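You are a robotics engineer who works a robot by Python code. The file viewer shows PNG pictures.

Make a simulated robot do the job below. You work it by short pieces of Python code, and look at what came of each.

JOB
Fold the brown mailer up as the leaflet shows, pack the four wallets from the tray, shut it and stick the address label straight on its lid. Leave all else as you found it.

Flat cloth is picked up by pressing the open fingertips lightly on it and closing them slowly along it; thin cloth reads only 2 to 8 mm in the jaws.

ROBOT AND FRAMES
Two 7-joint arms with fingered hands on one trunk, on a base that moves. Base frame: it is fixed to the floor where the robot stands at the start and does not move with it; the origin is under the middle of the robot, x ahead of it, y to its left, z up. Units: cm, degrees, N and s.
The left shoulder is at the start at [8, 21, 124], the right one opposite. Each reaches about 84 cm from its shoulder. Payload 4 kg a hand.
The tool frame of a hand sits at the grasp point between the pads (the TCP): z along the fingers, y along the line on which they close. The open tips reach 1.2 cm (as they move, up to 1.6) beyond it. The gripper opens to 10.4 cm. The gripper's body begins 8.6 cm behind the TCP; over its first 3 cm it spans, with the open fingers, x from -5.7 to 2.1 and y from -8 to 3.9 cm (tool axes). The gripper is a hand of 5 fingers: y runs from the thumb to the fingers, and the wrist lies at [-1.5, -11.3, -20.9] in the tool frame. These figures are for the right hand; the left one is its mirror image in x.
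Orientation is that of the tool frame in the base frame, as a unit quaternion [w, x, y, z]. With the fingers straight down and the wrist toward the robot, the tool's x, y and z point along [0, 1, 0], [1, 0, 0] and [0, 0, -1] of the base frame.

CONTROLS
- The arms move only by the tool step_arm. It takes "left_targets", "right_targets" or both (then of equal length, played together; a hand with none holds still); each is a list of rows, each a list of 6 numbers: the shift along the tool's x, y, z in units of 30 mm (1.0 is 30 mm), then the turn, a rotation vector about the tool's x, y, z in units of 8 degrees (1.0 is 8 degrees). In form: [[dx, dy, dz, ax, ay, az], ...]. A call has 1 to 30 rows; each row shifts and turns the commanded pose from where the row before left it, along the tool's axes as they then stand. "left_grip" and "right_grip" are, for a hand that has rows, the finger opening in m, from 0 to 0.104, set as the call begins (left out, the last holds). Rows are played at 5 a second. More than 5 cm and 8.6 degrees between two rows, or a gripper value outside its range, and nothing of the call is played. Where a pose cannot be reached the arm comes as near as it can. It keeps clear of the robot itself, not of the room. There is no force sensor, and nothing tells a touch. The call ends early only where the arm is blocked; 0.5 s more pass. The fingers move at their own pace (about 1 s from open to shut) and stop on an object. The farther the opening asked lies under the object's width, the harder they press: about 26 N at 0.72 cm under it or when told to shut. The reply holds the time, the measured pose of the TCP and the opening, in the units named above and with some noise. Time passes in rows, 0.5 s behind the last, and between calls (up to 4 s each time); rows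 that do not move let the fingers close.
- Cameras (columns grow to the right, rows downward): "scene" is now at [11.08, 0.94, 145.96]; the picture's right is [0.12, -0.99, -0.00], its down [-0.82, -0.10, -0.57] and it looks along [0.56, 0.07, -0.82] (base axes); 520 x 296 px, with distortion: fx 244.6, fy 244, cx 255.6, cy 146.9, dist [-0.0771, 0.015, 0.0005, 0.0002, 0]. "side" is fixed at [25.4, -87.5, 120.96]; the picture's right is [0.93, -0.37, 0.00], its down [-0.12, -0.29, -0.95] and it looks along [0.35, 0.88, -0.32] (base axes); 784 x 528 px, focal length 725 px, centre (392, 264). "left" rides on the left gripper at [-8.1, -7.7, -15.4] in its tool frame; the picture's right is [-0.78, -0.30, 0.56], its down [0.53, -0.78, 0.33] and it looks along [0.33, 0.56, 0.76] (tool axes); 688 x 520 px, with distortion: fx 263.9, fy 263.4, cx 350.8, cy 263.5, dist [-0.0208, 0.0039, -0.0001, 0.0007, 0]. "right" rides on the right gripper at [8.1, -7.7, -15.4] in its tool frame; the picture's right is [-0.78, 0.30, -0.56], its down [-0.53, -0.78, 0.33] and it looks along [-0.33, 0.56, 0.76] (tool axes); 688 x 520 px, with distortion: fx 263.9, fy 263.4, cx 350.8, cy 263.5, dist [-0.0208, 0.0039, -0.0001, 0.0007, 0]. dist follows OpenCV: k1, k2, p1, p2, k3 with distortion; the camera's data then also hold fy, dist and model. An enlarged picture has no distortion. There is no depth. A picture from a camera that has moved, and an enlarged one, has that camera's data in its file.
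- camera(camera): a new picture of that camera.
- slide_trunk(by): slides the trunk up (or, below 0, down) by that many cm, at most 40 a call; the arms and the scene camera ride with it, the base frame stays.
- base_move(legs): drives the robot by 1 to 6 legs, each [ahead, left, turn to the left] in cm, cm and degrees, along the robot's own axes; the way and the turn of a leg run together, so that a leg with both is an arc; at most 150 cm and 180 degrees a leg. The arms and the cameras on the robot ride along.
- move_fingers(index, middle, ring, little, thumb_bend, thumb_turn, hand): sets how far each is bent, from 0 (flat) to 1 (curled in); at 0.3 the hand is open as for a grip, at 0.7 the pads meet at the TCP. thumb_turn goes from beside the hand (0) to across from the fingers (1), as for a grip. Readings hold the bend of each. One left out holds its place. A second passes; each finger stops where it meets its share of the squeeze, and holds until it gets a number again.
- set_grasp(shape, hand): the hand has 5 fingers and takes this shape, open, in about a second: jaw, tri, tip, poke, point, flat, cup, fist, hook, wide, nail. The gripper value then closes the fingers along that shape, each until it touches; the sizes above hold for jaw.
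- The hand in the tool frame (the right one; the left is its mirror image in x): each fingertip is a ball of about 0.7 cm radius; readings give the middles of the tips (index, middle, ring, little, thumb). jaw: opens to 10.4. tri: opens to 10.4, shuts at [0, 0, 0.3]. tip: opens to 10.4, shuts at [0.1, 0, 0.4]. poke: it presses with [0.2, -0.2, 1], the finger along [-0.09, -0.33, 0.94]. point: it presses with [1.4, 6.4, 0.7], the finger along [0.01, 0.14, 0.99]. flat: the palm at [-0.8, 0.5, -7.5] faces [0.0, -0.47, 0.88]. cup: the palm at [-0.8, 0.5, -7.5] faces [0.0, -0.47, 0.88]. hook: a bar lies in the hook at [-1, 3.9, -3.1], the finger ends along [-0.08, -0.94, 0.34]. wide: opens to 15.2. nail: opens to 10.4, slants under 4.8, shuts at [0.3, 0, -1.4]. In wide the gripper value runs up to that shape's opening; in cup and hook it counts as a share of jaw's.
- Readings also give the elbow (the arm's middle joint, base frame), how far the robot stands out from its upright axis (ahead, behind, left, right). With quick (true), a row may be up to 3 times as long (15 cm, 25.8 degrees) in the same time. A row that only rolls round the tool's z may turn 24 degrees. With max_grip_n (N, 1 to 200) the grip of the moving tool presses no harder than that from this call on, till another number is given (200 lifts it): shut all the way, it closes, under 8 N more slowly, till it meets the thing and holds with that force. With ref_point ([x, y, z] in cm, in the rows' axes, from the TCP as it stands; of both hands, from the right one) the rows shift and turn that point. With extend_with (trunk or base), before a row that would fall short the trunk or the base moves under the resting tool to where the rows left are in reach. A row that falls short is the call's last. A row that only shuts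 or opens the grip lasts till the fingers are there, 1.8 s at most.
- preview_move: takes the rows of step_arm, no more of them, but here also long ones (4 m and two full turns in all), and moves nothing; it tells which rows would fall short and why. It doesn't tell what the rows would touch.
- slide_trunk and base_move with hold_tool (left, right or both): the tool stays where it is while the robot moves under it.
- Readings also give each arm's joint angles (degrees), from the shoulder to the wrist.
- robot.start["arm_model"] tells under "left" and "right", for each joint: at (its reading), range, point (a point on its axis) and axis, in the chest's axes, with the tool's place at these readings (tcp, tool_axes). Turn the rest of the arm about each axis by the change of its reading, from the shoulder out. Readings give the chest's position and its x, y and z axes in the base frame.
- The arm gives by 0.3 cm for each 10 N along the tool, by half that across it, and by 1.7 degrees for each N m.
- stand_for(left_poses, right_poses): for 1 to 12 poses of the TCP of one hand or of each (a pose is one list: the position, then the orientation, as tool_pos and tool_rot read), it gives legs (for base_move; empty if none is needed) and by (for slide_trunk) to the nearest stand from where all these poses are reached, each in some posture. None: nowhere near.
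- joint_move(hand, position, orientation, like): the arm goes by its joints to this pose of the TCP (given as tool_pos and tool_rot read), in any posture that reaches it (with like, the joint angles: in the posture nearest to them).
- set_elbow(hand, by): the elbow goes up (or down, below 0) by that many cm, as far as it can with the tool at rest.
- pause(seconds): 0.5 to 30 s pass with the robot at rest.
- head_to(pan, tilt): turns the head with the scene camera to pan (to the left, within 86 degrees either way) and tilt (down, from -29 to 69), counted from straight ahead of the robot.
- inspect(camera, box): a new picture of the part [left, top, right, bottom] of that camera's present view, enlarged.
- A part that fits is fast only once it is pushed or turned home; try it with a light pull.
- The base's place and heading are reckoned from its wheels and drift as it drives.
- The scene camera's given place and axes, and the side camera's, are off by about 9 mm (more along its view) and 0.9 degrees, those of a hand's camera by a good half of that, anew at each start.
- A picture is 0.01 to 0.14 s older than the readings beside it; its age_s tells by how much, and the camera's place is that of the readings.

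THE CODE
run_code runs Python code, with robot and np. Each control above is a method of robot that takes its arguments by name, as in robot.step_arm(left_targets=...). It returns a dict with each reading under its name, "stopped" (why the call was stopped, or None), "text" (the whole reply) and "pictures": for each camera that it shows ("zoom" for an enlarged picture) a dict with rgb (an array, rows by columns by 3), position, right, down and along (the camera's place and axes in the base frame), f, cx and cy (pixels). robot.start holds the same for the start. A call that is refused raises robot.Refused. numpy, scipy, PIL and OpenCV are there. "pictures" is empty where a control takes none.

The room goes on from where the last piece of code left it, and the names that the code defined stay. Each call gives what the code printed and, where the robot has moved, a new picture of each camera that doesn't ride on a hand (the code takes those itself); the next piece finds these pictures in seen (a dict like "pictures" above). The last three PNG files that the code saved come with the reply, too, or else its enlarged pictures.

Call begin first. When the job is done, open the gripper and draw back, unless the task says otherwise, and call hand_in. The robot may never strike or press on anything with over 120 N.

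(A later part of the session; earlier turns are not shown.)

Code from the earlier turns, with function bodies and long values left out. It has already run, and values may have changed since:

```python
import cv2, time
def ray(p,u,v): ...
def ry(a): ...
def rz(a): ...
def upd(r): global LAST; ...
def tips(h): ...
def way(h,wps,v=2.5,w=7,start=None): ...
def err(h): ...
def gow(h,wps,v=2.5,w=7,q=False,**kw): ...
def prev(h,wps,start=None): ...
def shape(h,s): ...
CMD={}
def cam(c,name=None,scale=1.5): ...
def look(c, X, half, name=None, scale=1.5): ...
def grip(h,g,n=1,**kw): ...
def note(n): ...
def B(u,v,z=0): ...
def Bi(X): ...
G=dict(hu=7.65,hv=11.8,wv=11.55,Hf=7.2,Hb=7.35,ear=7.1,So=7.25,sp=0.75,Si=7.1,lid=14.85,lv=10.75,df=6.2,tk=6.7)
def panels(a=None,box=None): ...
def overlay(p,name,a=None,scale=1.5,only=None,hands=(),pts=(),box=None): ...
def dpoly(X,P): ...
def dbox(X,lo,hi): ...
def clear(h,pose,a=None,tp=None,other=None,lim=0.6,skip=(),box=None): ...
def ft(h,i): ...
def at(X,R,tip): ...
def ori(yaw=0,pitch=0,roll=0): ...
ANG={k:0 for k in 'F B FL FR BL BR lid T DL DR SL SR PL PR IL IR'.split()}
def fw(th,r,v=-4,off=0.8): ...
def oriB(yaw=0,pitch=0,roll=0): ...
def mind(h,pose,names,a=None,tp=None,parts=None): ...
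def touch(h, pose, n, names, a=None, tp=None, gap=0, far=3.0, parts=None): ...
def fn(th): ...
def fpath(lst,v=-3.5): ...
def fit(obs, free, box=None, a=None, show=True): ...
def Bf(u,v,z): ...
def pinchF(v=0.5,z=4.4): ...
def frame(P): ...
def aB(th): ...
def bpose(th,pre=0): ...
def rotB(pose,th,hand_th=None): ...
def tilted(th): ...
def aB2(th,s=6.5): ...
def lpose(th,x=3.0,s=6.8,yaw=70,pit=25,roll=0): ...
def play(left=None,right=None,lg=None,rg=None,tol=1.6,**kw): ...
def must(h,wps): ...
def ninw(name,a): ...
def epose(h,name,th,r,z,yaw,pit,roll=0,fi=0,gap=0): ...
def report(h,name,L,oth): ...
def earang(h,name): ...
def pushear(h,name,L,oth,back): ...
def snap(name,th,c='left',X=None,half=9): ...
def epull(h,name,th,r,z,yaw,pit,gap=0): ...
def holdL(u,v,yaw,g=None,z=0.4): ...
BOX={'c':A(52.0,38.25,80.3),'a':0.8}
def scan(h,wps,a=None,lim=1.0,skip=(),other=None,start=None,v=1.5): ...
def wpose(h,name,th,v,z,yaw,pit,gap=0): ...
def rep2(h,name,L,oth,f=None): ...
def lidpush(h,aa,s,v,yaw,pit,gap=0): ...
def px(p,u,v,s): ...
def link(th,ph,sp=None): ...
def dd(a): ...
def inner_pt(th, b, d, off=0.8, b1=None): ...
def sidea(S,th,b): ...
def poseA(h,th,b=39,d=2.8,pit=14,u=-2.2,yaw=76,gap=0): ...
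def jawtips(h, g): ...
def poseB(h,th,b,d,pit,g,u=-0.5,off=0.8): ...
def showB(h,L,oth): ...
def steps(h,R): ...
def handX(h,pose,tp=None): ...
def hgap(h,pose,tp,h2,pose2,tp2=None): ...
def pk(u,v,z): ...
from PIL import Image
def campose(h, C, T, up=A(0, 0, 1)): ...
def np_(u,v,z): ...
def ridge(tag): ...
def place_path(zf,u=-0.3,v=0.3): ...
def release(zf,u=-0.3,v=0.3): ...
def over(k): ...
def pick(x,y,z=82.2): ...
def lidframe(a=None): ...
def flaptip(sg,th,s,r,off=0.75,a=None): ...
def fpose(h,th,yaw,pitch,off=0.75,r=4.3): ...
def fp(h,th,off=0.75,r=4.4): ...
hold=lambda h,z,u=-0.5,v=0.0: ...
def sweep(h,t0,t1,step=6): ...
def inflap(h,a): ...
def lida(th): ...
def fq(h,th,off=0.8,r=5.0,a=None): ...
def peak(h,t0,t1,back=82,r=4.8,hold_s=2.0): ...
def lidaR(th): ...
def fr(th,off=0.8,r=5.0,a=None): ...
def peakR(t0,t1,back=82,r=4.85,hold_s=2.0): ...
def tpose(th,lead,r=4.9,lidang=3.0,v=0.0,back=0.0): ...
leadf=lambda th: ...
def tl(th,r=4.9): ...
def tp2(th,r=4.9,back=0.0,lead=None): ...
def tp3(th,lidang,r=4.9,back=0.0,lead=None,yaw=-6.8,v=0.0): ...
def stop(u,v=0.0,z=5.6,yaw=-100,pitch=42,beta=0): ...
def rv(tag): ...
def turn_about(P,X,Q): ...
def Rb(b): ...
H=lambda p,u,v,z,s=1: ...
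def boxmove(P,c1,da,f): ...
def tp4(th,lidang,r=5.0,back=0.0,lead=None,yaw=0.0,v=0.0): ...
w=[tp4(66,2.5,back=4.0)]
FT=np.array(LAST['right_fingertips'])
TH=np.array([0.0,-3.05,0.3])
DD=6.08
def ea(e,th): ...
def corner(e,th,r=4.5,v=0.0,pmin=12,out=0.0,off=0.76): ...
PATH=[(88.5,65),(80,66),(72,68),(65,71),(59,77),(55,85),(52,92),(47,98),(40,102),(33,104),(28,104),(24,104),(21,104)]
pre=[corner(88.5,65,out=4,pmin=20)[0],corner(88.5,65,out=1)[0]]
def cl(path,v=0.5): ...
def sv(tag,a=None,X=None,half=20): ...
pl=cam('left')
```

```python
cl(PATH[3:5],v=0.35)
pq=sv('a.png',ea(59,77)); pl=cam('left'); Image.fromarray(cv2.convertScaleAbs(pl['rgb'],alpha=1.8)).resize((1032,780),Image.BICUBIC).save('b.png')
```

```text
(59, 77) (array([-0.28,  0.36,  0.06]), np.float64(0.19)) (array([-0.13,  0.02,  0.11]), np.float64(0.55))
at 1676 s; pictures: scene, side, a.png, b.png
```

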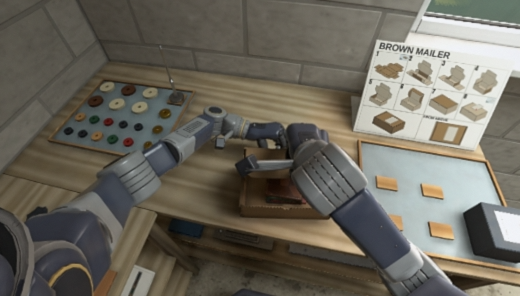

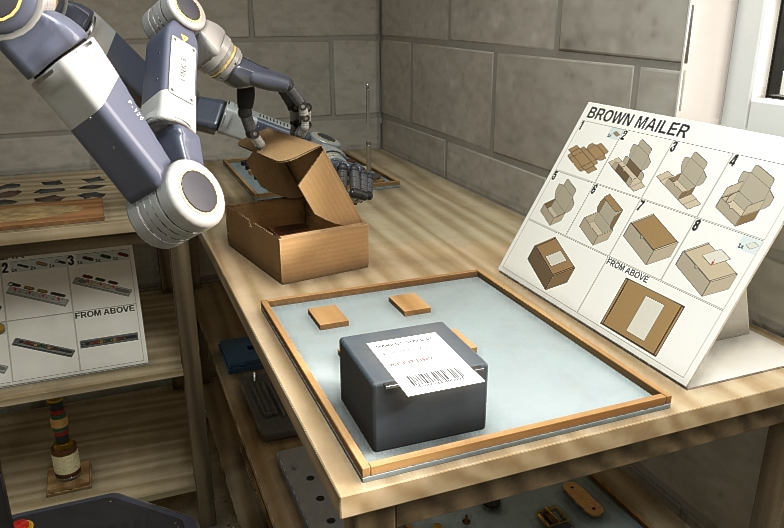

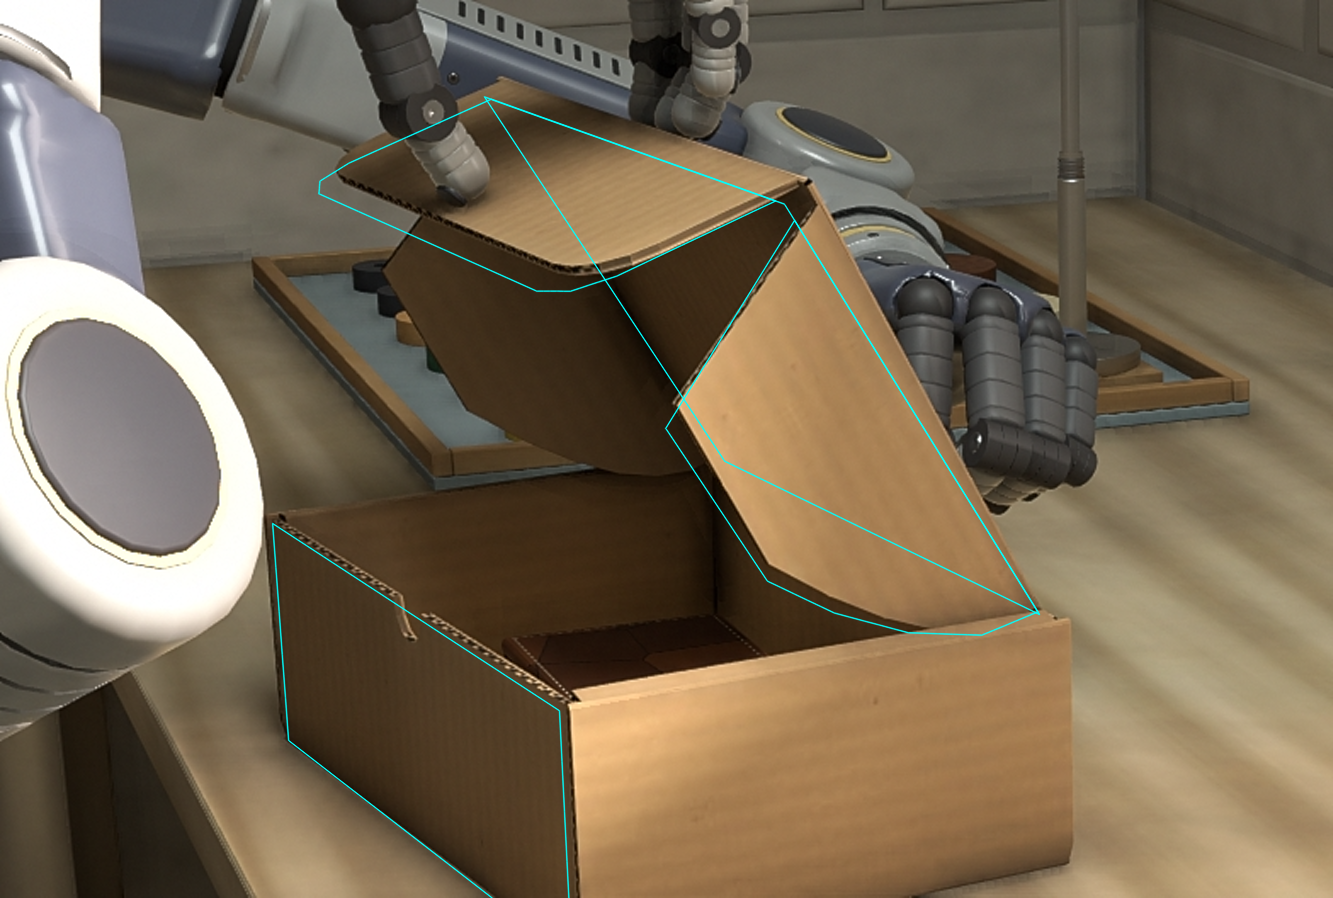

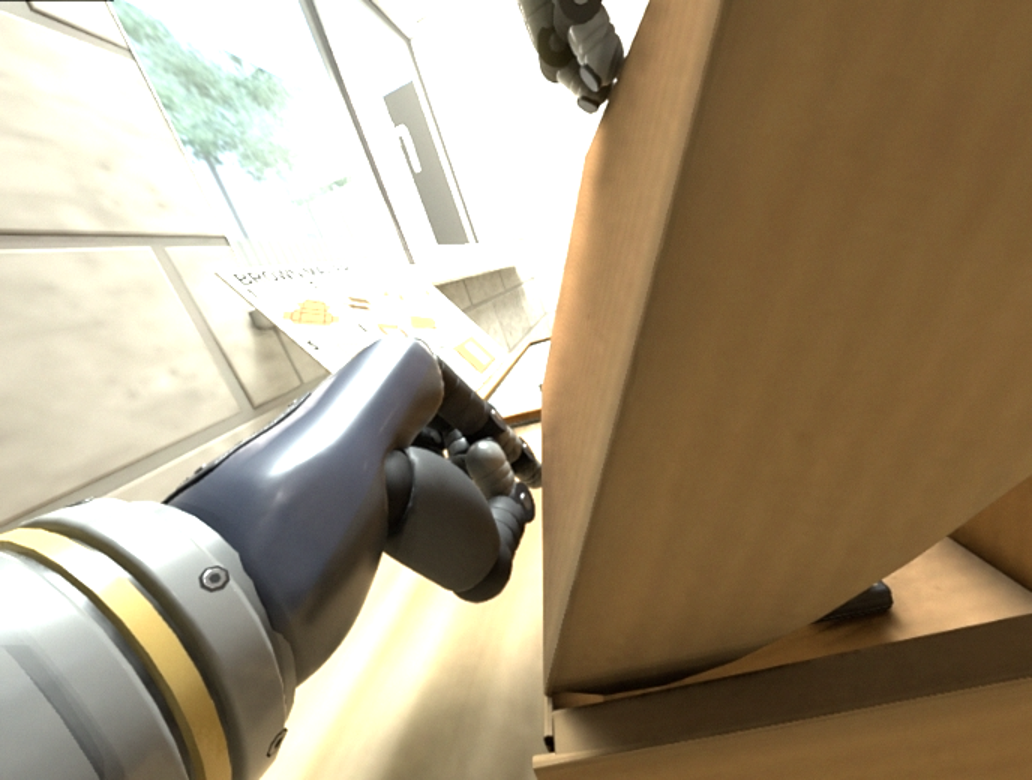

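```python
obs=[(pq,'lid',1,808,182,1.7),(pq,'lid',2,502,78,1.7),(pq,'DR',5,674,404,1.7),(pq,'DR',4,768,565,1.7),(pq,'DL',5,385,271,1.7),(pq,'SR',1,569,705,1.7),(pq,'SR',2,1071,620,1.7),(pq,'SL',2,268,516,1.7),(pq,'lid',0,1040,610,1.7)]
bx,aa=fit(obs,['x','z','a','lid'],a=ea(61,79))
# tuck edge: two points on its straight free edge
def tuckfit(p,pts,aa,bx,s=1.7):
    pn=panels(aa,bx)['lid']; o=(pn[1]+pn[2])/2; es=(pn[1]-pn[0])/np.linalg.norm(pn[1]-pn[0]); ev=(pn[3]-pn[0])/np.linalg.norm(pn[3]-pn[0]); n=np.cross(es,ev)
    for (u,v),vv in pts:
        O,d=ray(p,(u+.5)/s-.5,(v+.5)/s-.5); t=((o+vv*ev-O)@ev)/(d@ev); q=O+t*d-o
        print('v',vv,'r',round(np.hypot(q@es,q@n),2),'ang',round(np.degrees(np.arctan2(q@n,q@es)),1))
tuckfit(pq,[((345,177),8.5),((553,266),-8.5),((630,260),-10.2),((460,178),0.35)],aa,bx)
def incorner(aa,bx=None):
    pn=panels(aa,bx or BOX)['lid']; o=(pn[1]+pn[2])/2; es=(pn[1]-pn[0])/np.linalg.norm(pn[1]-pn[0]); ev=(pn[3]-pn[0])/np.linalg.norm(pn[3]-pn[0]); n=np.cross(es,ev)
    t=np.radians(aa['T']); d=es*np.cos(t)+n*np.sin(t); mo=es*np.sin(t)-n*np.cos(t)
    T=tips('right'); q=T[4]-o; print('thumb r %.2f out %.2f v %.2f'%(q@d,q@mo,q@ev),' fingers a/out',[(round(-(x-o)@es,2),round(-(x-o)@n,2)) for x in T[:3]])
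incorner(aa,bx); incorner(aa)
```

```text
fit {'c': array([53.81, 29.74, 80.45]), 'a': np.float64(9.987930732908005)} {'lid': np.float64(29.2)} res [0.1  0.13 0.15 0.19 0.14 0.03 0.4  0.04 0.1 ]
v 8.5 r 6.41 ang 80.5
v -8.5 r 6.79 ang 77.5
v -10.2 r 5.27 ang 79.1
v 0.35 r 5.63 ang 71.1
thumb r 5.49 out 0.63 v 0.50  fingers a/out [(np.float64(0.27), np.float64(0.69)), (np.float64(0.33), np.float64(0.84)), (np.float64(-0.21), np.float64(0.58))]
thumb r 5.38 out 0.75 v 0.46  fingers a/out [(np.float64(0.16), np.float64(0.82)), (np.float64(0.23), np.float64(0.97)), (np.float64(-0.3), np.float64(0.73))]
at 1676 s; pictures: none, as the robot has not moved
```

```python
BOX['a']=9.8; BOX['c']=np.array([53.8,29.74,80.35])
def corner2(e,th,r,a,off=0.72,v=0.25):
    o,es,ev,n=lidframe(ea(e,th)); t=np.radians(th); C=o+G['lid']*es+v*ev
    d=es*np.cos(t)+n*np.sin(t); mo=es*np.sin(t)-n*np.cos(t)
    Tc=C+r*d+off*mo; Fc=C-a*es-off*n; q=rz(-BOX['a'])@(Fc-Tc); D=np.linalg.norm(q); g=D-1.5
    pc=np.degrees(np.arctan2(q[2],q[0]))+1.2
    return at(Tc+[0.2,-0.15,-0.05],oriB(0,pc),np.array([0,-(g/2+0.79),0.27])),g,pc
S=[(61.3,79,5.42,0.25),(61.3,79,5.42,1.0),(61,79,5.4,1.7),(58,83,5.1,2.0),(55,88,4.8,2.1),(51,94,4.6,2.2),(46,99,4.5,2.2),(40,102,4.5,2.2),(33,104,4.5,2.2),(28,104,4.5,2.2)]
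print(Bi(CMD['right'][0]))
for s in S:
    P,g,pc=corner2(*s); print(s,round(g,2),round(pc,1),Bi(P[0]).round(2))
print(prev('right',[corner2(*s)[0] for s in S]))
```

```text
[-1.58  0.02 20.37]
(61.3, 79, 5.42, 0.25) 4.73 11.3 [-1.59  0.07 20.32]
(61.3, 79, 5.42, 1.0) 5.01 5.0 [-1.37  0.07 20.  ]
(61, 79, 5.4, 1.7) 5.31 -0.1 [-1.22  0.07 19.65]
(58, 83, 5.1, 2.0) 5.1 2.8 [-1.59  0.07 18.91]
(55, 88, 4.8, 2.1) 4.75 7.7 [-1.95  0.07 18.22]
(51, 94, 4.6, 2.2) 4.46 14.3 [-2.46  0.07 17.32]
(46, 99, 4.5, 2.2) 4.22 22.5 [-3.14  0.07 16.26]
(40, 102, 4.5, 2.2) 4.13 30.7 [-3.92  0.07 14.98]
(33, 104, 4.5, 2.2) 4.06 39.2 [-4.7   0.07 13.44]
(28, 104, 4.5, 2.2) 4.06 44.2 [-5.18  0.07 12.32]
every row is in reach
right fingertips at the last pose, as now bent (base frame): [[50.8, 30.1, 94.5], [51.2, 28.4, 94.5], [50.9, 26.8, 94.7], [50.5, 25.2, 95.7], [46.4, 28.7, 90.2]]
at 1676 s; pictures: scene, side
```

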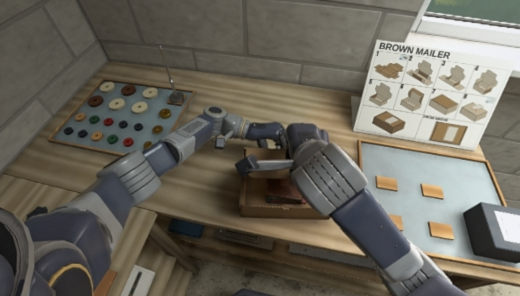

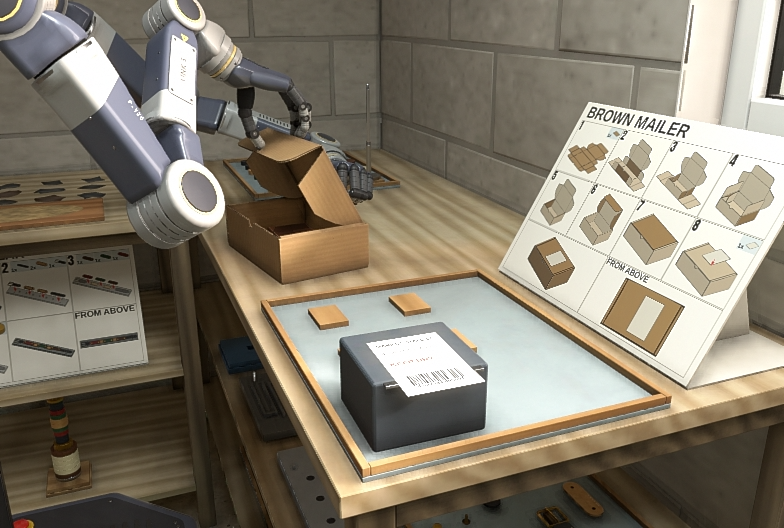

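```python
from scipy.optimize import brentq
def corner3(e,th,a,g=4.6,**k):
    r=brentq(lambda r: corner2(e,th,r,a,**k)[1]-g,2,7); P,_,pc=corner2(e,th,r,a,**k); return P,r,pc
S=[(61.3,79,0.5),(61,79.5,1.2),(60,81,1.8),(57,86,2.2)]
for s in S+[(52,93,2.6),(46,99,2.9),(40,102,3.0),(30,104,3.1)]:
    P,r,pc=corner3(*s); print(s,round(r,2),round(pc,1),Bi(P[0]).round(2))
play(right=way('right',[corner3(*s)[0] for s in S],v=0.3,w=2)); print(err('right'),err('left'))
pq=sv('a.png',ea(57,86))
incorner(ea(57,86))
```

```text
(61.3, 79, 0.5) 5.2 8.8 [-1.41  0.07 20.25]
(61, 79.5, 1.2) 4.91 2.8 [-1.13  0.07 19.92]
(60, 81, 1.8) 4.62 -0.8 [-1.02  0.07 19.48]
(57, 86, 2.2) 4.51 2.2 [-1.42  0.07 18.66]
(52, 93, 2.6) 4.51 8.8 [-2.12  0.07 17.41]
(46, 99, 2.9) 4.59 16.9 [-2.89  0.07 15.98]
(40, 102, 3.0) 4.69 24.6 [-3.63  0.07 14.66]
(30, 104, 3.1) 4.74 35.4 [-4.61  0.07 12.46]
(array([-0.41,  0.2 ,  0.1 ]), np.float64(0.58)) (array([-0.16,  0.02,  0.13]), np.float64(0.55))
thumb r 4.28 out 0.70 v 0.44  fingers a/out [(np.float64(1.69), np.float64(-0.01)), (np.float64(1.84), np.float64(0.05)), (np.float64(1.35), np.float64(0.21))]
at 1679 s; pictures: scene, side, a.png
```

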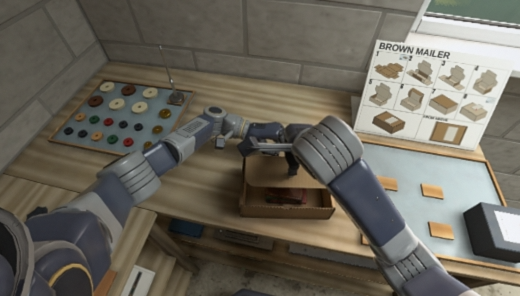

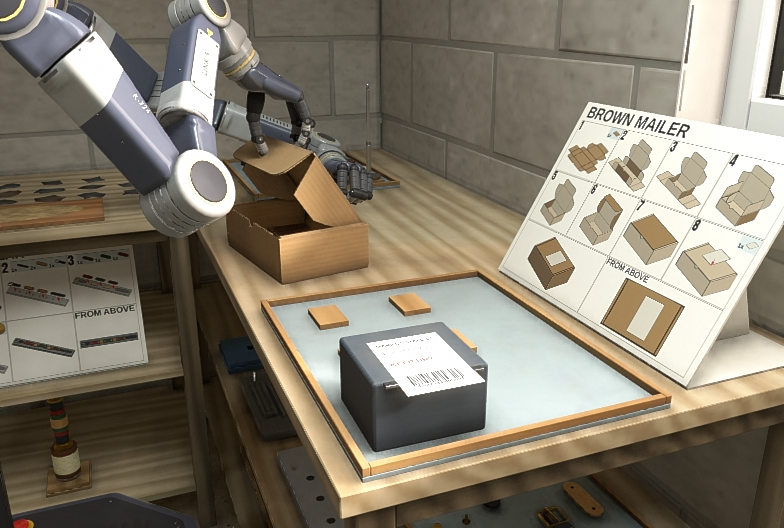

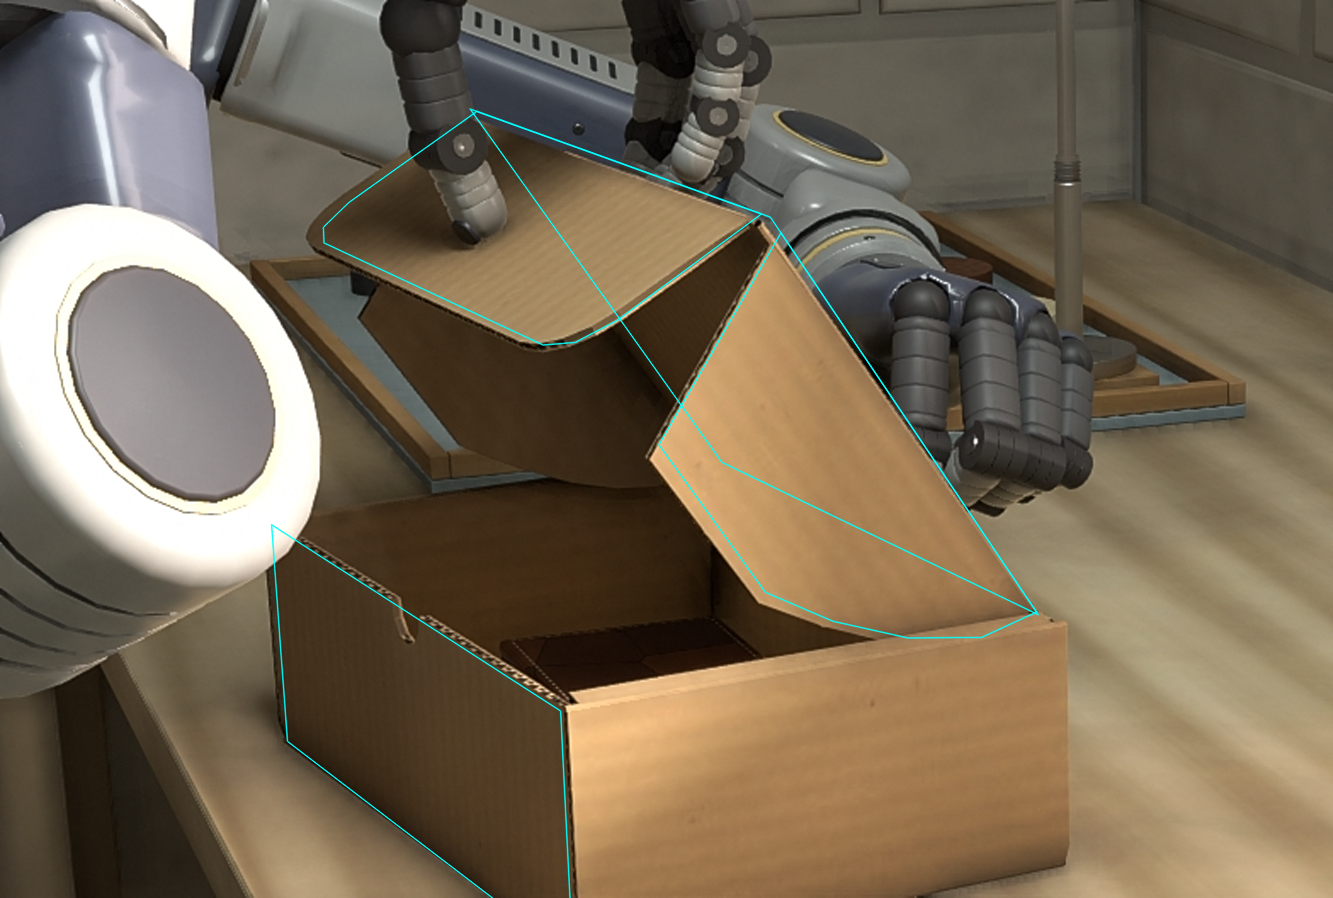

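```python
print(np.array(LAST['right_fingertips']).round(2).tolist(),LAST['right_grip_width'],LAST['right_elbow'],LAST['right_joint angles'])
obs=[(pq,'lid',1,762,223,1.7),(pq,'DR',5,648,456,1.7),(pq,'DR',4,759,603,1.7),(pq,'DL',5,359,316,1.7),(pq,'SR',1,566,707,1.7),(pq,'SR',2,1067,622,1.7),(pq,'lid',0,1037,612,1.7)]
bx,aa=fit(obs,['x','z','lid'],a=ea(56,86))
tuckfit(pq,[((318,248),8.5),((540,349),-8.5),((598,334),-10.2)],aa,bx)
incorner(aa,bx)
```

```text
[[0.54, 2.32, 0.37], [-1.07, 2.45, 0.46], [-2.75, 2.33, -0.05], [-4.36, 2.1, -1.17], [0.1, -2.68, 0.26]] 3.51 [34.19, 6.32, 98.27] [3.2, 38.8, -49.6, 113.3, 6.3, -107.4, 41.9]
fit {'c': array([53.83, 29.74, 80.46]), 'a': 9.8} {'lid': np.float64(35.7)} res [0.18 0.11 0.18 0.29 0.05 0.4  0.07]
v 8.5 r 6.46 ang 84.5
v -8.5 r 6.36 ang 84.7
v -10.2 r 5.19 ang 84.3
thumb r 3.77 out 0.81 v 0.44  fingers a/out [(np.float64(1.78), np.float64(0.4)), (np.float64(1.93), np.float64(0.46)), (np.float64(1.45), np.float64(0.64))]
at 1679 s; pictures: none, as the robot has not moved
```

```python
r=robot.pause(seconds=1.0); upd(r)
print(np.array(LAST['right_fingertips']).round(2).tolist(),LAST['right_grip_width'],LAST['right_bend'])
print(r['text'][:900])
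```

```text
[[0.54, 2.32, 0.37], [-1.07, 2.45, 0.46], [-2.75, 2.33, -0.05], [-4.36, 2.1, -1.17], [0.1, -2.68, 0.26]] 3.51 [0.57, 0.56, 0.58, 0.61, 0.56, 1.0]
t: 1679.5
left_tool_pos: [62.69, 30.44, 86.13]
left_tool_rot: [0.359, 0.918, 0.082, -0.15]
left_grip_width: 0.02
left_shape: poke
left_bend: [0.71, 0.93, 0.95, 0.96, 1.0, 1.0]
left_fingertips: [[-0.17, 0.09, 0.28], [0.88, -0.41, -4.74], [2.47, -0.7, -5.58], [3.8, -0.93, -6.12], [-0.6, -0.35, -4.06]]
left_joint angles: [18.8, 52.6, -67.6, 29.3, 136.7, -77.6, -91.2]
left_elbow: [37.98, 59.93, 103.51]
right_tool_pos: [51.98, 29.78, 99.11]
right_tool_rot: [0.008, 0.644, 0.765, 0.012]
right_grip_width: 3.51
right_shape: jaw
right_bend: [0.57, 0.56, 0.58, 0.61, 0.56, 1.0]
right_fingertips: [[0.54, 2.32, 0.37], [-1.07, 2.45, 0.46], [-2.75, 2.33, -0.05], [-4.36, 2.1, -1.17], [0.1, -2.68, 0.26]]
right_joint angles: [3.2, 38.8, -49.6, 113.3, 6.3, -107.4, 41.9]
right_elbow: [34.19, 6.32, 98.27]
trunk travel left (down, up): [-59.9, 24.1]
robot x, y, heading: [8.58, 29.39, 0.1]
stands out: [62.4, 27
at 1680 s; pictures: scene, side
```

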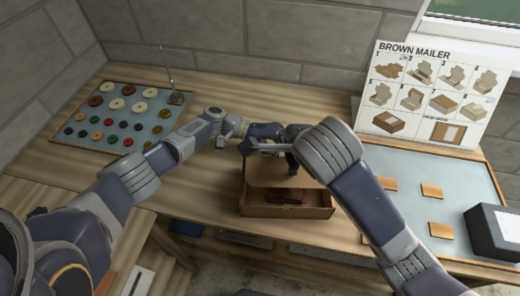

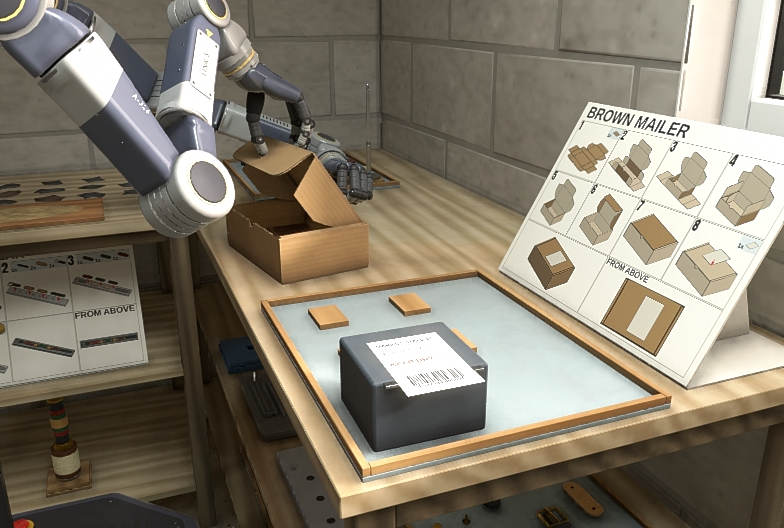

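```python
def corner4(e,th,a,offT=0.72,offF=0.55,v=0.25):
    F=np.array(LAST['right_fingertips']); Tt=F[4].copy(); Ft=(F[0]+F[1])/2; Tt[0]=0; Ft[0]=0
    D=np.linalg.norm(Ft-Tt); sl=np.degrees(np.arctan2(Ft[2]-Tt[2],Ft[1]-Tt[1]))
    o,es,ev,n=lidframe(ea(e,th)); t=np.radians(th); C=o+G['lid']*es+v*ev
    d=es*np.cos(t)+n*np.sin(t); mo=es*np.sin(t)-n*np.cos(t); Fc=C-a*es-offF*n
    r=brentq(lambda r: np.linalg.norm(C+r*d+offT*mo-Fc)-D,1.5,7); Tc=C+r*d+offT*mo
    q=rz(-BOX['a'])@(Fc-Tc); pc=np.degrees(np.arctan2(q[2],q[0]))+sl
    return at(Tc+[0.3,-0.15,-0.05],oriB(0,pc),Tt),r,pc
BOX['c']=np.array([53.82,29.74,80.4])
print(Bi(CMD['right'][0]))
S=[(54.8,84.5,1.85),(52,90,1.9),(47,96,2.0),(42,100,2.0)]
for s in S+[(35,103,2.0),(28,104,2.0),(22,104,2.0)]:
    P,r,pc=corner4(*s); print(s,round(r,2),round(pc,1),Bi(P[0]).round(2))
w=[corner4(*s)[0] for s in S[1:]]; must('right',w)
play(right=way('right',w,v=0.35,w=2.5)); print(err('right'),err('left'),LAST['right_grip_width'])
pq=sv('a.png',ea(42,100),B(-1,0,9),17)
incorner(ea(42,100))
```

```text
[-1.44  0.07 18.61]
(54.8, 84.5, 1.85) 3.68 1.8 [-1.46  0.05 18.66]
(52, 90, 1.9) 3.79 8.6 [-1.98  0.05 17.98]
(47, 96, 2.0) 3.91 17.7 [-2.78  0.05 16.82]
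(42, 100, 2.0) 4.04 26.4 [-3.52  0.05 15.7 ]
(35, 103, 2.0) 4.14 36.3 [-4.39  0.05 14.12]
(28, 104, 2.0) 4.18 44.3 [-5.1   0.05 12.53]
(22, 104, 2.0) 4.18 50.3 [-5.57  0.05 11.13]
(array([-0.52,  0.24,  0.14]), np.float64(0.43)) (array([-0.31,  0.16,  0.41]), np.float64(0.55)) 4.64
thumb r 4.36 out 1.22 v 0.23  fingers a/out [(np.float64(2.06), np.float64(1.02)), (np.float64(2.0), np.float64(0.98)), (np.float64(1.62), np.float64(1.18))]
at 1682 s; pictures: scene, side, a.png
```

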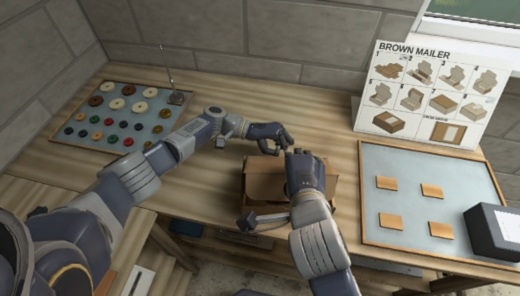

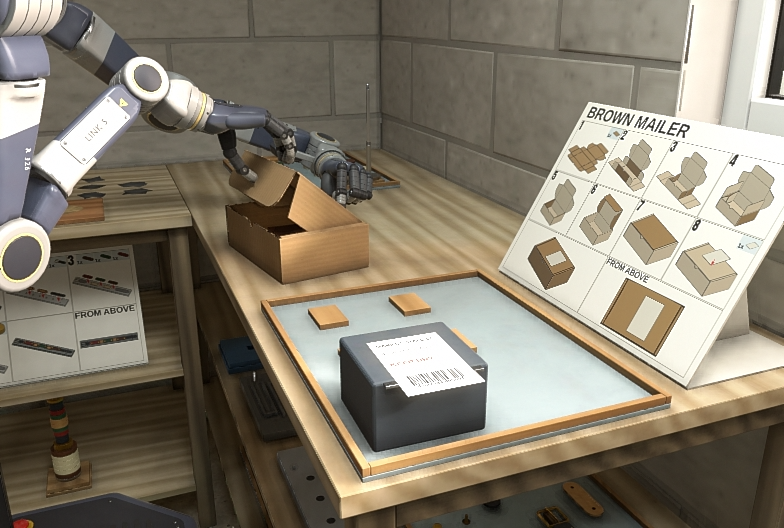

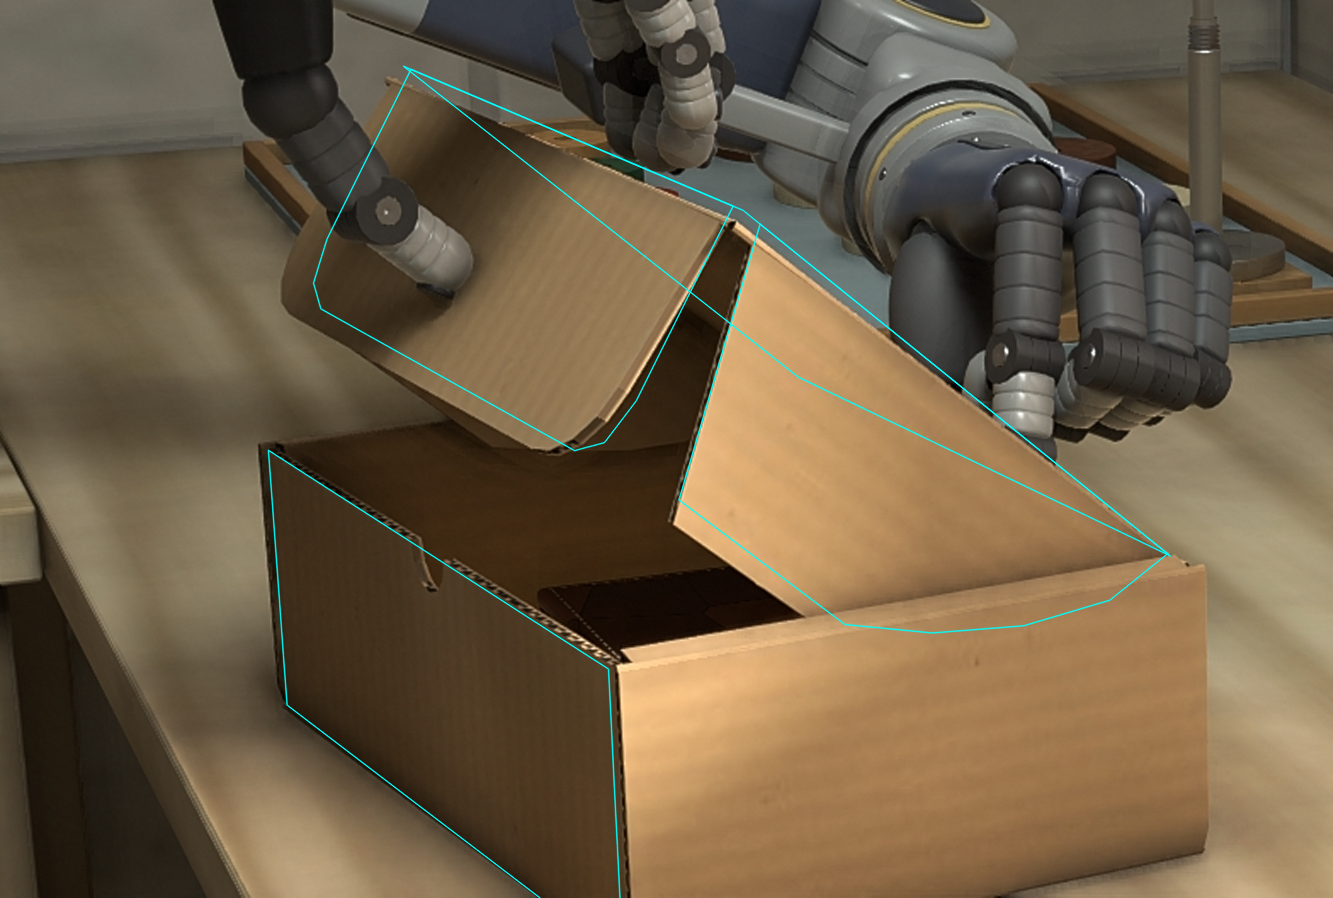

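```python
b=LAST['right_bend']; print(b)
upd(robot.move_fingers(index=b[0],middle=b[1],ring=b[2],little=b[3],thumb_bend=b[4],thumb_turn=b[5],hand='right'))
print(np.array(LAST['right_fingertips']).round(2).tolist(),LAST['right_bend'],err('right'))
pq=look('side',B(-1,0,9),17,'a.png',1.7)
```

```text
[0.53, 0.53, 0.52, 0.53, 0.5, 1.0]
[[0.59, 2.83, 0.42], [-1.05, 2.93, 0.41], [-2.87, 2.97, -0.02], [-4.31, 3.17, -1.24], [-0.06, -2.32, 0.12]] [0.53, 0.53, 0.52, 0.53, 0.56, 1.0] (array([-0.47,  0.22,  0.15]), np.float64(0.4))
at 1684 s; pictures: scene, side, a.png
```

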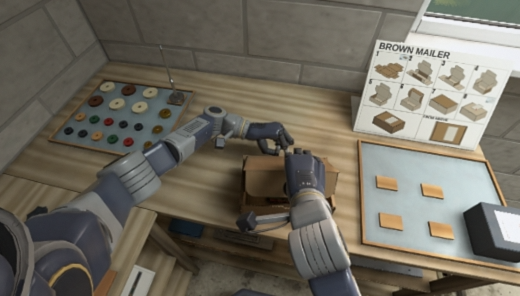

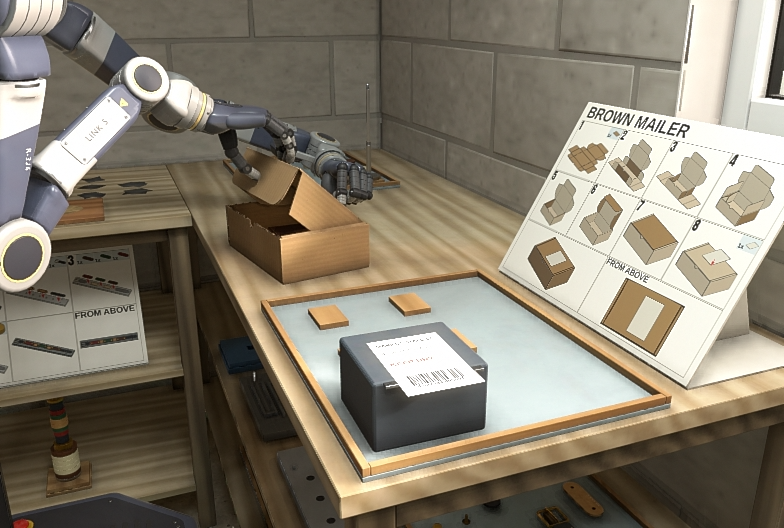

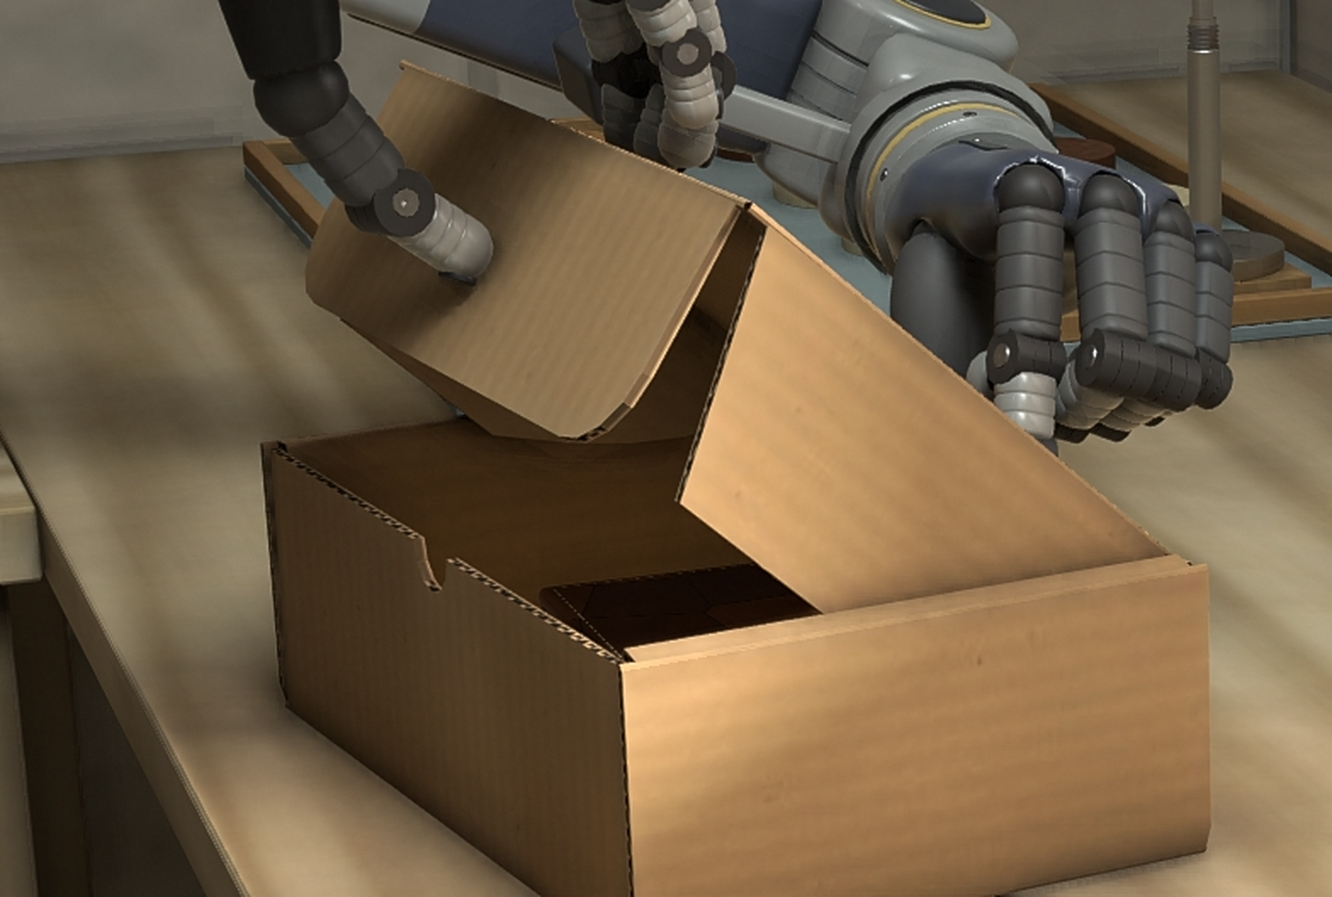

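```python
obs=[(pq,'lid',1,749,205,1.7),(pq,'lid',2,402,64,1.7),(pq,'DR',5,679,501,1.7),(pq,'SR',1,622,666,1.7),(pq,'SR',2,1208,566,1.7),(pq,'SL',2,263,443,1.7),(pq,'lid',0,1172,555,1.7),(pq,'F',1,280,450,1.7),(pq,'F',2,620,660,1.7)]
bx,aa=fit(obs,['x','z','a','lid'],a=ea(42,100))
tuckfit(pq,[((316,304),8.5),((560,438),-8.5),((630,408),-10.2)],aa,bx)
incorner(aa,bx)
def onplane(p,u,v,vv,bx,s=1.7):
    O,d=ray(p,(u+.5)/s-.5,(v+.5)/s-.5); Q=rz(-bx['a']); O=Q@(O-bx['c']); d=Q@d; return O+d*(vv-O[1])/d[1]
hR=onplane(pq,1172,555,-10.75,bx); print('hinge R',hR,'crease R',onplane(pq,749,205,-10.75,bx))
for nm,q in (('Ftop R',(608,654,-11.0)),('Ftop mid',(451,561,-1.3)),('Ftop mid2',(421,538,1.3)),('Ftop L',(288,455,11.0)),('tip R',(560,438,-8.5)),('tip L',(316,304,8.5))):
    X=onplane(pq,*q,bx); print(nm,X.round(2),'d',np.hypot(X[0]-hR[0],X[2]-hR[2]).round(2))
```

```text
fit {'c': array([53.99, 29.74, 80.48]), 'a': np.float64(10.074320724832713)} {'lid': np.float64(48.9)} res [0.1  0.09 0.19 0.02 0.33 0.15 0.17 0.21 0.11]
v 8.5 r 6.68 ang 97.6
v -8.5 r 6.69 ang 94.4
v -10.2 r 5.3 ang 97.5
thumb r 3.69 out 0.96 v 0.34  fingers a/out [(np.float64(1.94), np.float64(0.85)), (np.float64(1.96), np.float64(0.94)), (np.float64(1.57), np.float64(1.14))]
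hinge R [  7.56 -10.75   7.35] crease R [ -3.4  -10.75  17.39]
Ftop R [ -7.59 -11.     7.39] d 15.15
Ftop mid [-7.6  -1.3   7.24] d 15.16
Ftop mid2 [-7.38  1.3   7.17] d 14.94
Ftop L [-7.36 11.    7.14] d 14.93
tip R [-7.44 -8.5  11.96] d 15.69
tip L [-7.13  8.5  11.75] d 15.34
at 1684 s; pictures: none, as the robot has not moved
```

```python
BX=dict(bx)
def cpt(e,th,r,off):
    pn=panels(dict(ANG,**ea(e,th)),BX)['lid']; o=(pn[1]+pn[2])/2; es=(pn[1]-pn[0])/np.linalg.norm(pn[1]-pn[0]); ev=(pn[3]-pn[0])/np.linalg.norm(pn[3]-pn[0]); n=np.cross(es,ev)
    t=np.radians(th); return o+r*(es*np.cos(t)+n*np.sin(t))+off*(es*np.sin(t)-n*np.cos(t)),o,es,ev,n
Tt=np.array(LAST['right_fingertips'][4]); Pc=CMD['right']; Xc0=Pc[0]+Pc[1]@Tt
ref=(41.6,96,3.7,0.96)
def rel_pose(e,th,dp):
    X=Xc0+cpt(e,th,*ref[2:])[0]-cpt(*ref)[0]
    R=rz(BX['a'])@ry(-dp)@rz(-BX['a'])@Pc[1]
    return at(X,R,Tt)
def gap(P,e,th):
    _,o,es,ev,n=cpt(e,th,0,0); off=tips('right')[4]-Xc0
    return [(round(-(P[0]+off+P[1]@np.array(f)-o)@es,2),round(-(P[0]+off+P[1]@np.array(f)-o)@n,2)) for f in LAST['right_fingertips'][:2]]
S=[(39,100,5),(35,103.5,11),(31,105,16.5)]
print(gap(Pc,41.6,96))
for s in S: P=rel_pose(*s); print(s,Bi(P[0]).round(2),gap(P,*s[:2]), np.degrees(np.arcsin(P[1][2,1])).round(1))
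```

```text
[(np.float64(1.91), np.float64(0.86)), (np.float64(1.93), np.float64(0.95))]
(39, 100, 5) [-3.76  0.05 15.03] [(np.float64(1.97), np.float64(0.91)), (np.float64(1.99), np.float64(1.0))] 31.4
(35, 103.5, 11) [-4.15  0.05 14.08] [(np.float64(2.04), np.float64(0.95)), (np.float64(2.05), np.float64(1.04))] 37.4
(31, 105, 16.5) [-4.56  0.05 13.17] [(np.float64(2.0), np.float64(0.97)), (np.float64(2.02), np.float64(1.07))] 42.9
at 1684 s; pictures: none, as the robot has not moved
```

```python
w=[rel_pose(*s) for s in S]; must('right',w)
play(right=way('right',w,v=0.5,w=3.5)); print(err('right'),err('left'),np.array(LAST['right_fingertips']).round(2).tolist())
pq=look('side',B(-3,0,8),14,'a.png',1.7)
look('right',B(-7.5,3,8),9,'b.png',1.5)
```

```text
(array([-0.4 ,  0.18,  0.03]), np.float64(0.76)) (array([-0.22,  0.2 ,  0.24]), np.float64(0.55)) [[0.59, 2.83, 0.42], [-1.05, 2.93, 0.41], [-2.87, 2.97, -0.02], [-4.31, 3.17, -1.24], [-0.32, -4.59, 0.03]]
at 1685 s; pictures: scene, side, a.png, b.png
```

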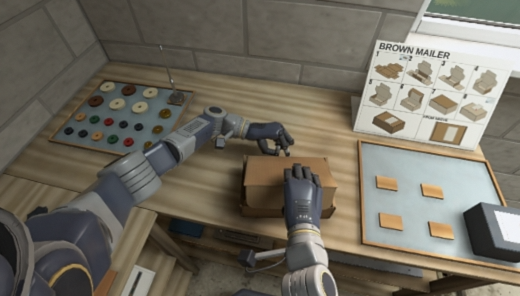

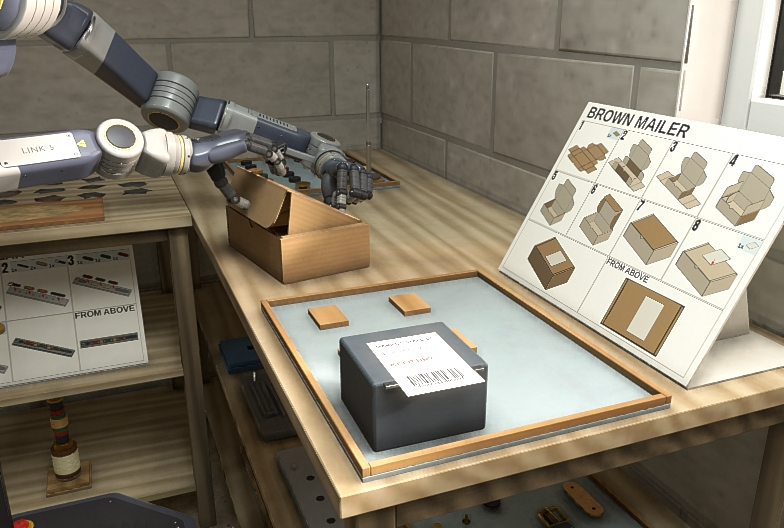

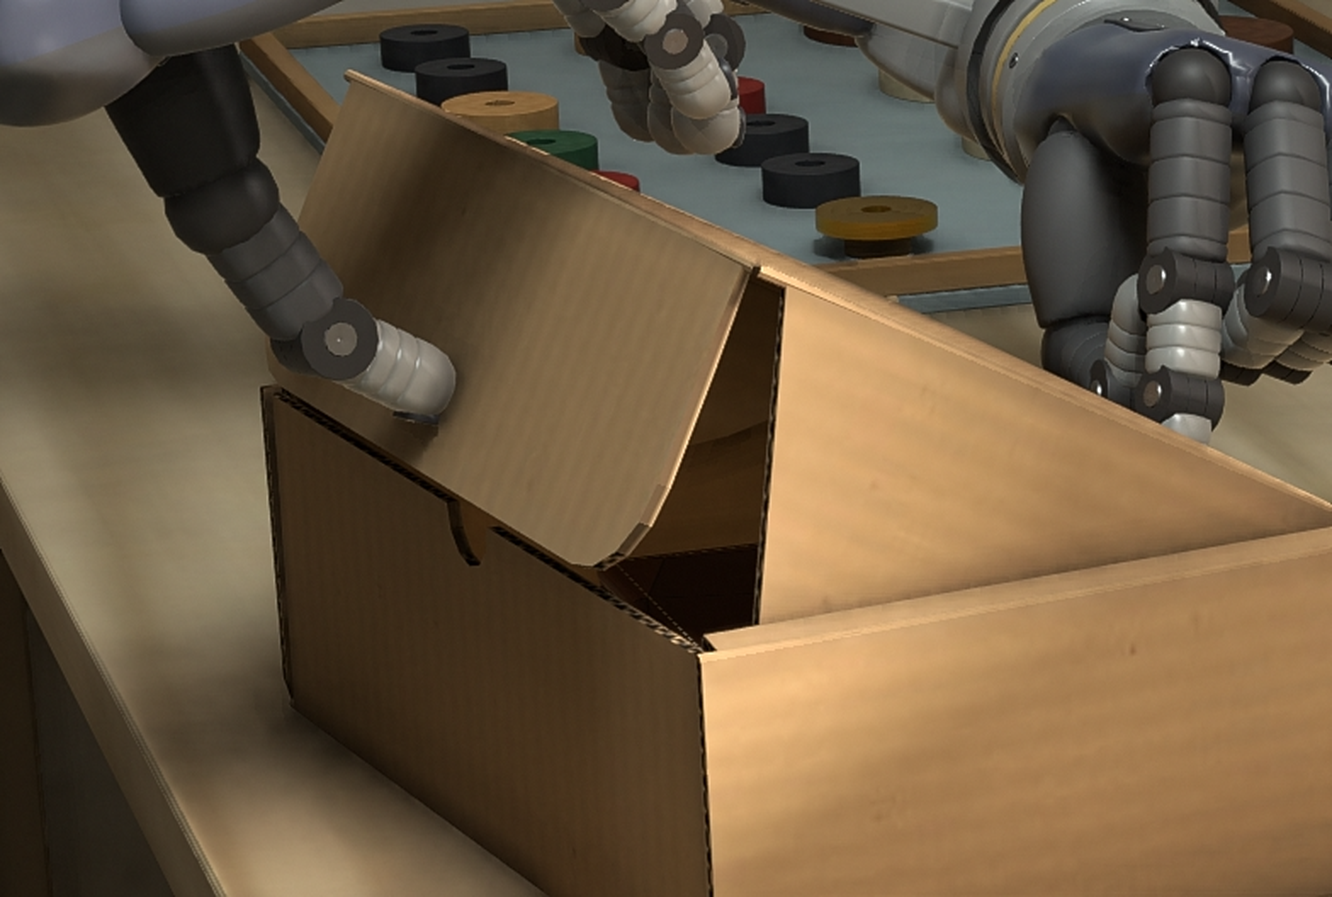

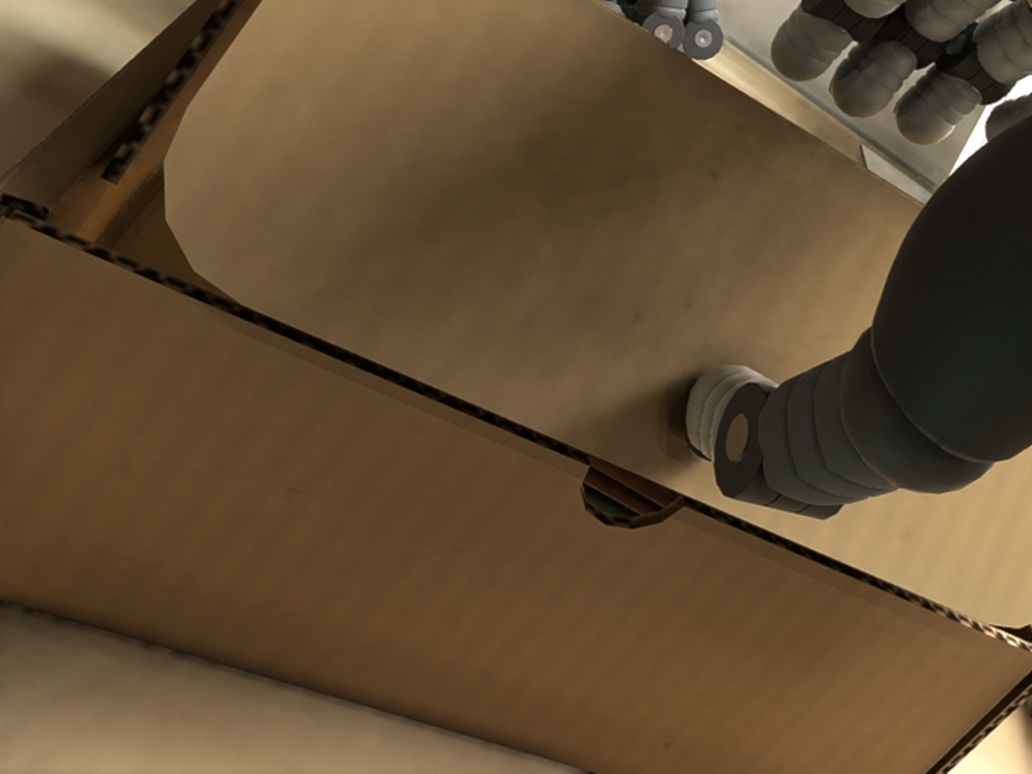

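```python
print(Bi(tips('right')[4]))
grip('right',7.7,4); print(np.array(LAST['right_fingertips']).round(2).tolist(),Bi(tips('right')[4]),err('right'))
def relB(h,d,v=0.3):
    P=CMD[h]; play(**{h:way(h,[(P[0]+rz(BOX['a'])@np.array(d,float),P[1])],v=v)})
relB('right',[0.2,0,0.45],0.25); relB('right',[0.6,0,-0.05],0.25)
print(np.array(LAST['right_fingertips']).round(2).tolist(),Bi(tips('right')[4]),err('right'))
pq=look('side',B(-3,0,8),14,'a.png',1.7)
look('right',B(-7.5,3,8),9,'b.png',1.5)
```

```text
[-8.3  -0.01 10.09]
[[0.6, 4.53, 0.49], [-1.08, 4.47, 0.45], [-2.77, 4.62, 0.0], [-4.22, 4.75, -1.35], [0.12, -4.68, 0.34]] [-8.03  0.41  9.82] (array([-0.29,  0.18,  0.06]), np.float64(0.41))
[[0.6, 4.53, 0.49], [-1.08, 4.47, 0.45], [-2.77, 4.62, 0.0], [-4.22, 4.75, -1.35], [-0.04, -4.72, 0.39]] [-7.26  0.35 10.15] (array([-0.34,  0.25,  0.06]), np.float64(0.48))
at 1689 s; pictures: scene, side, a.png, b.png
```

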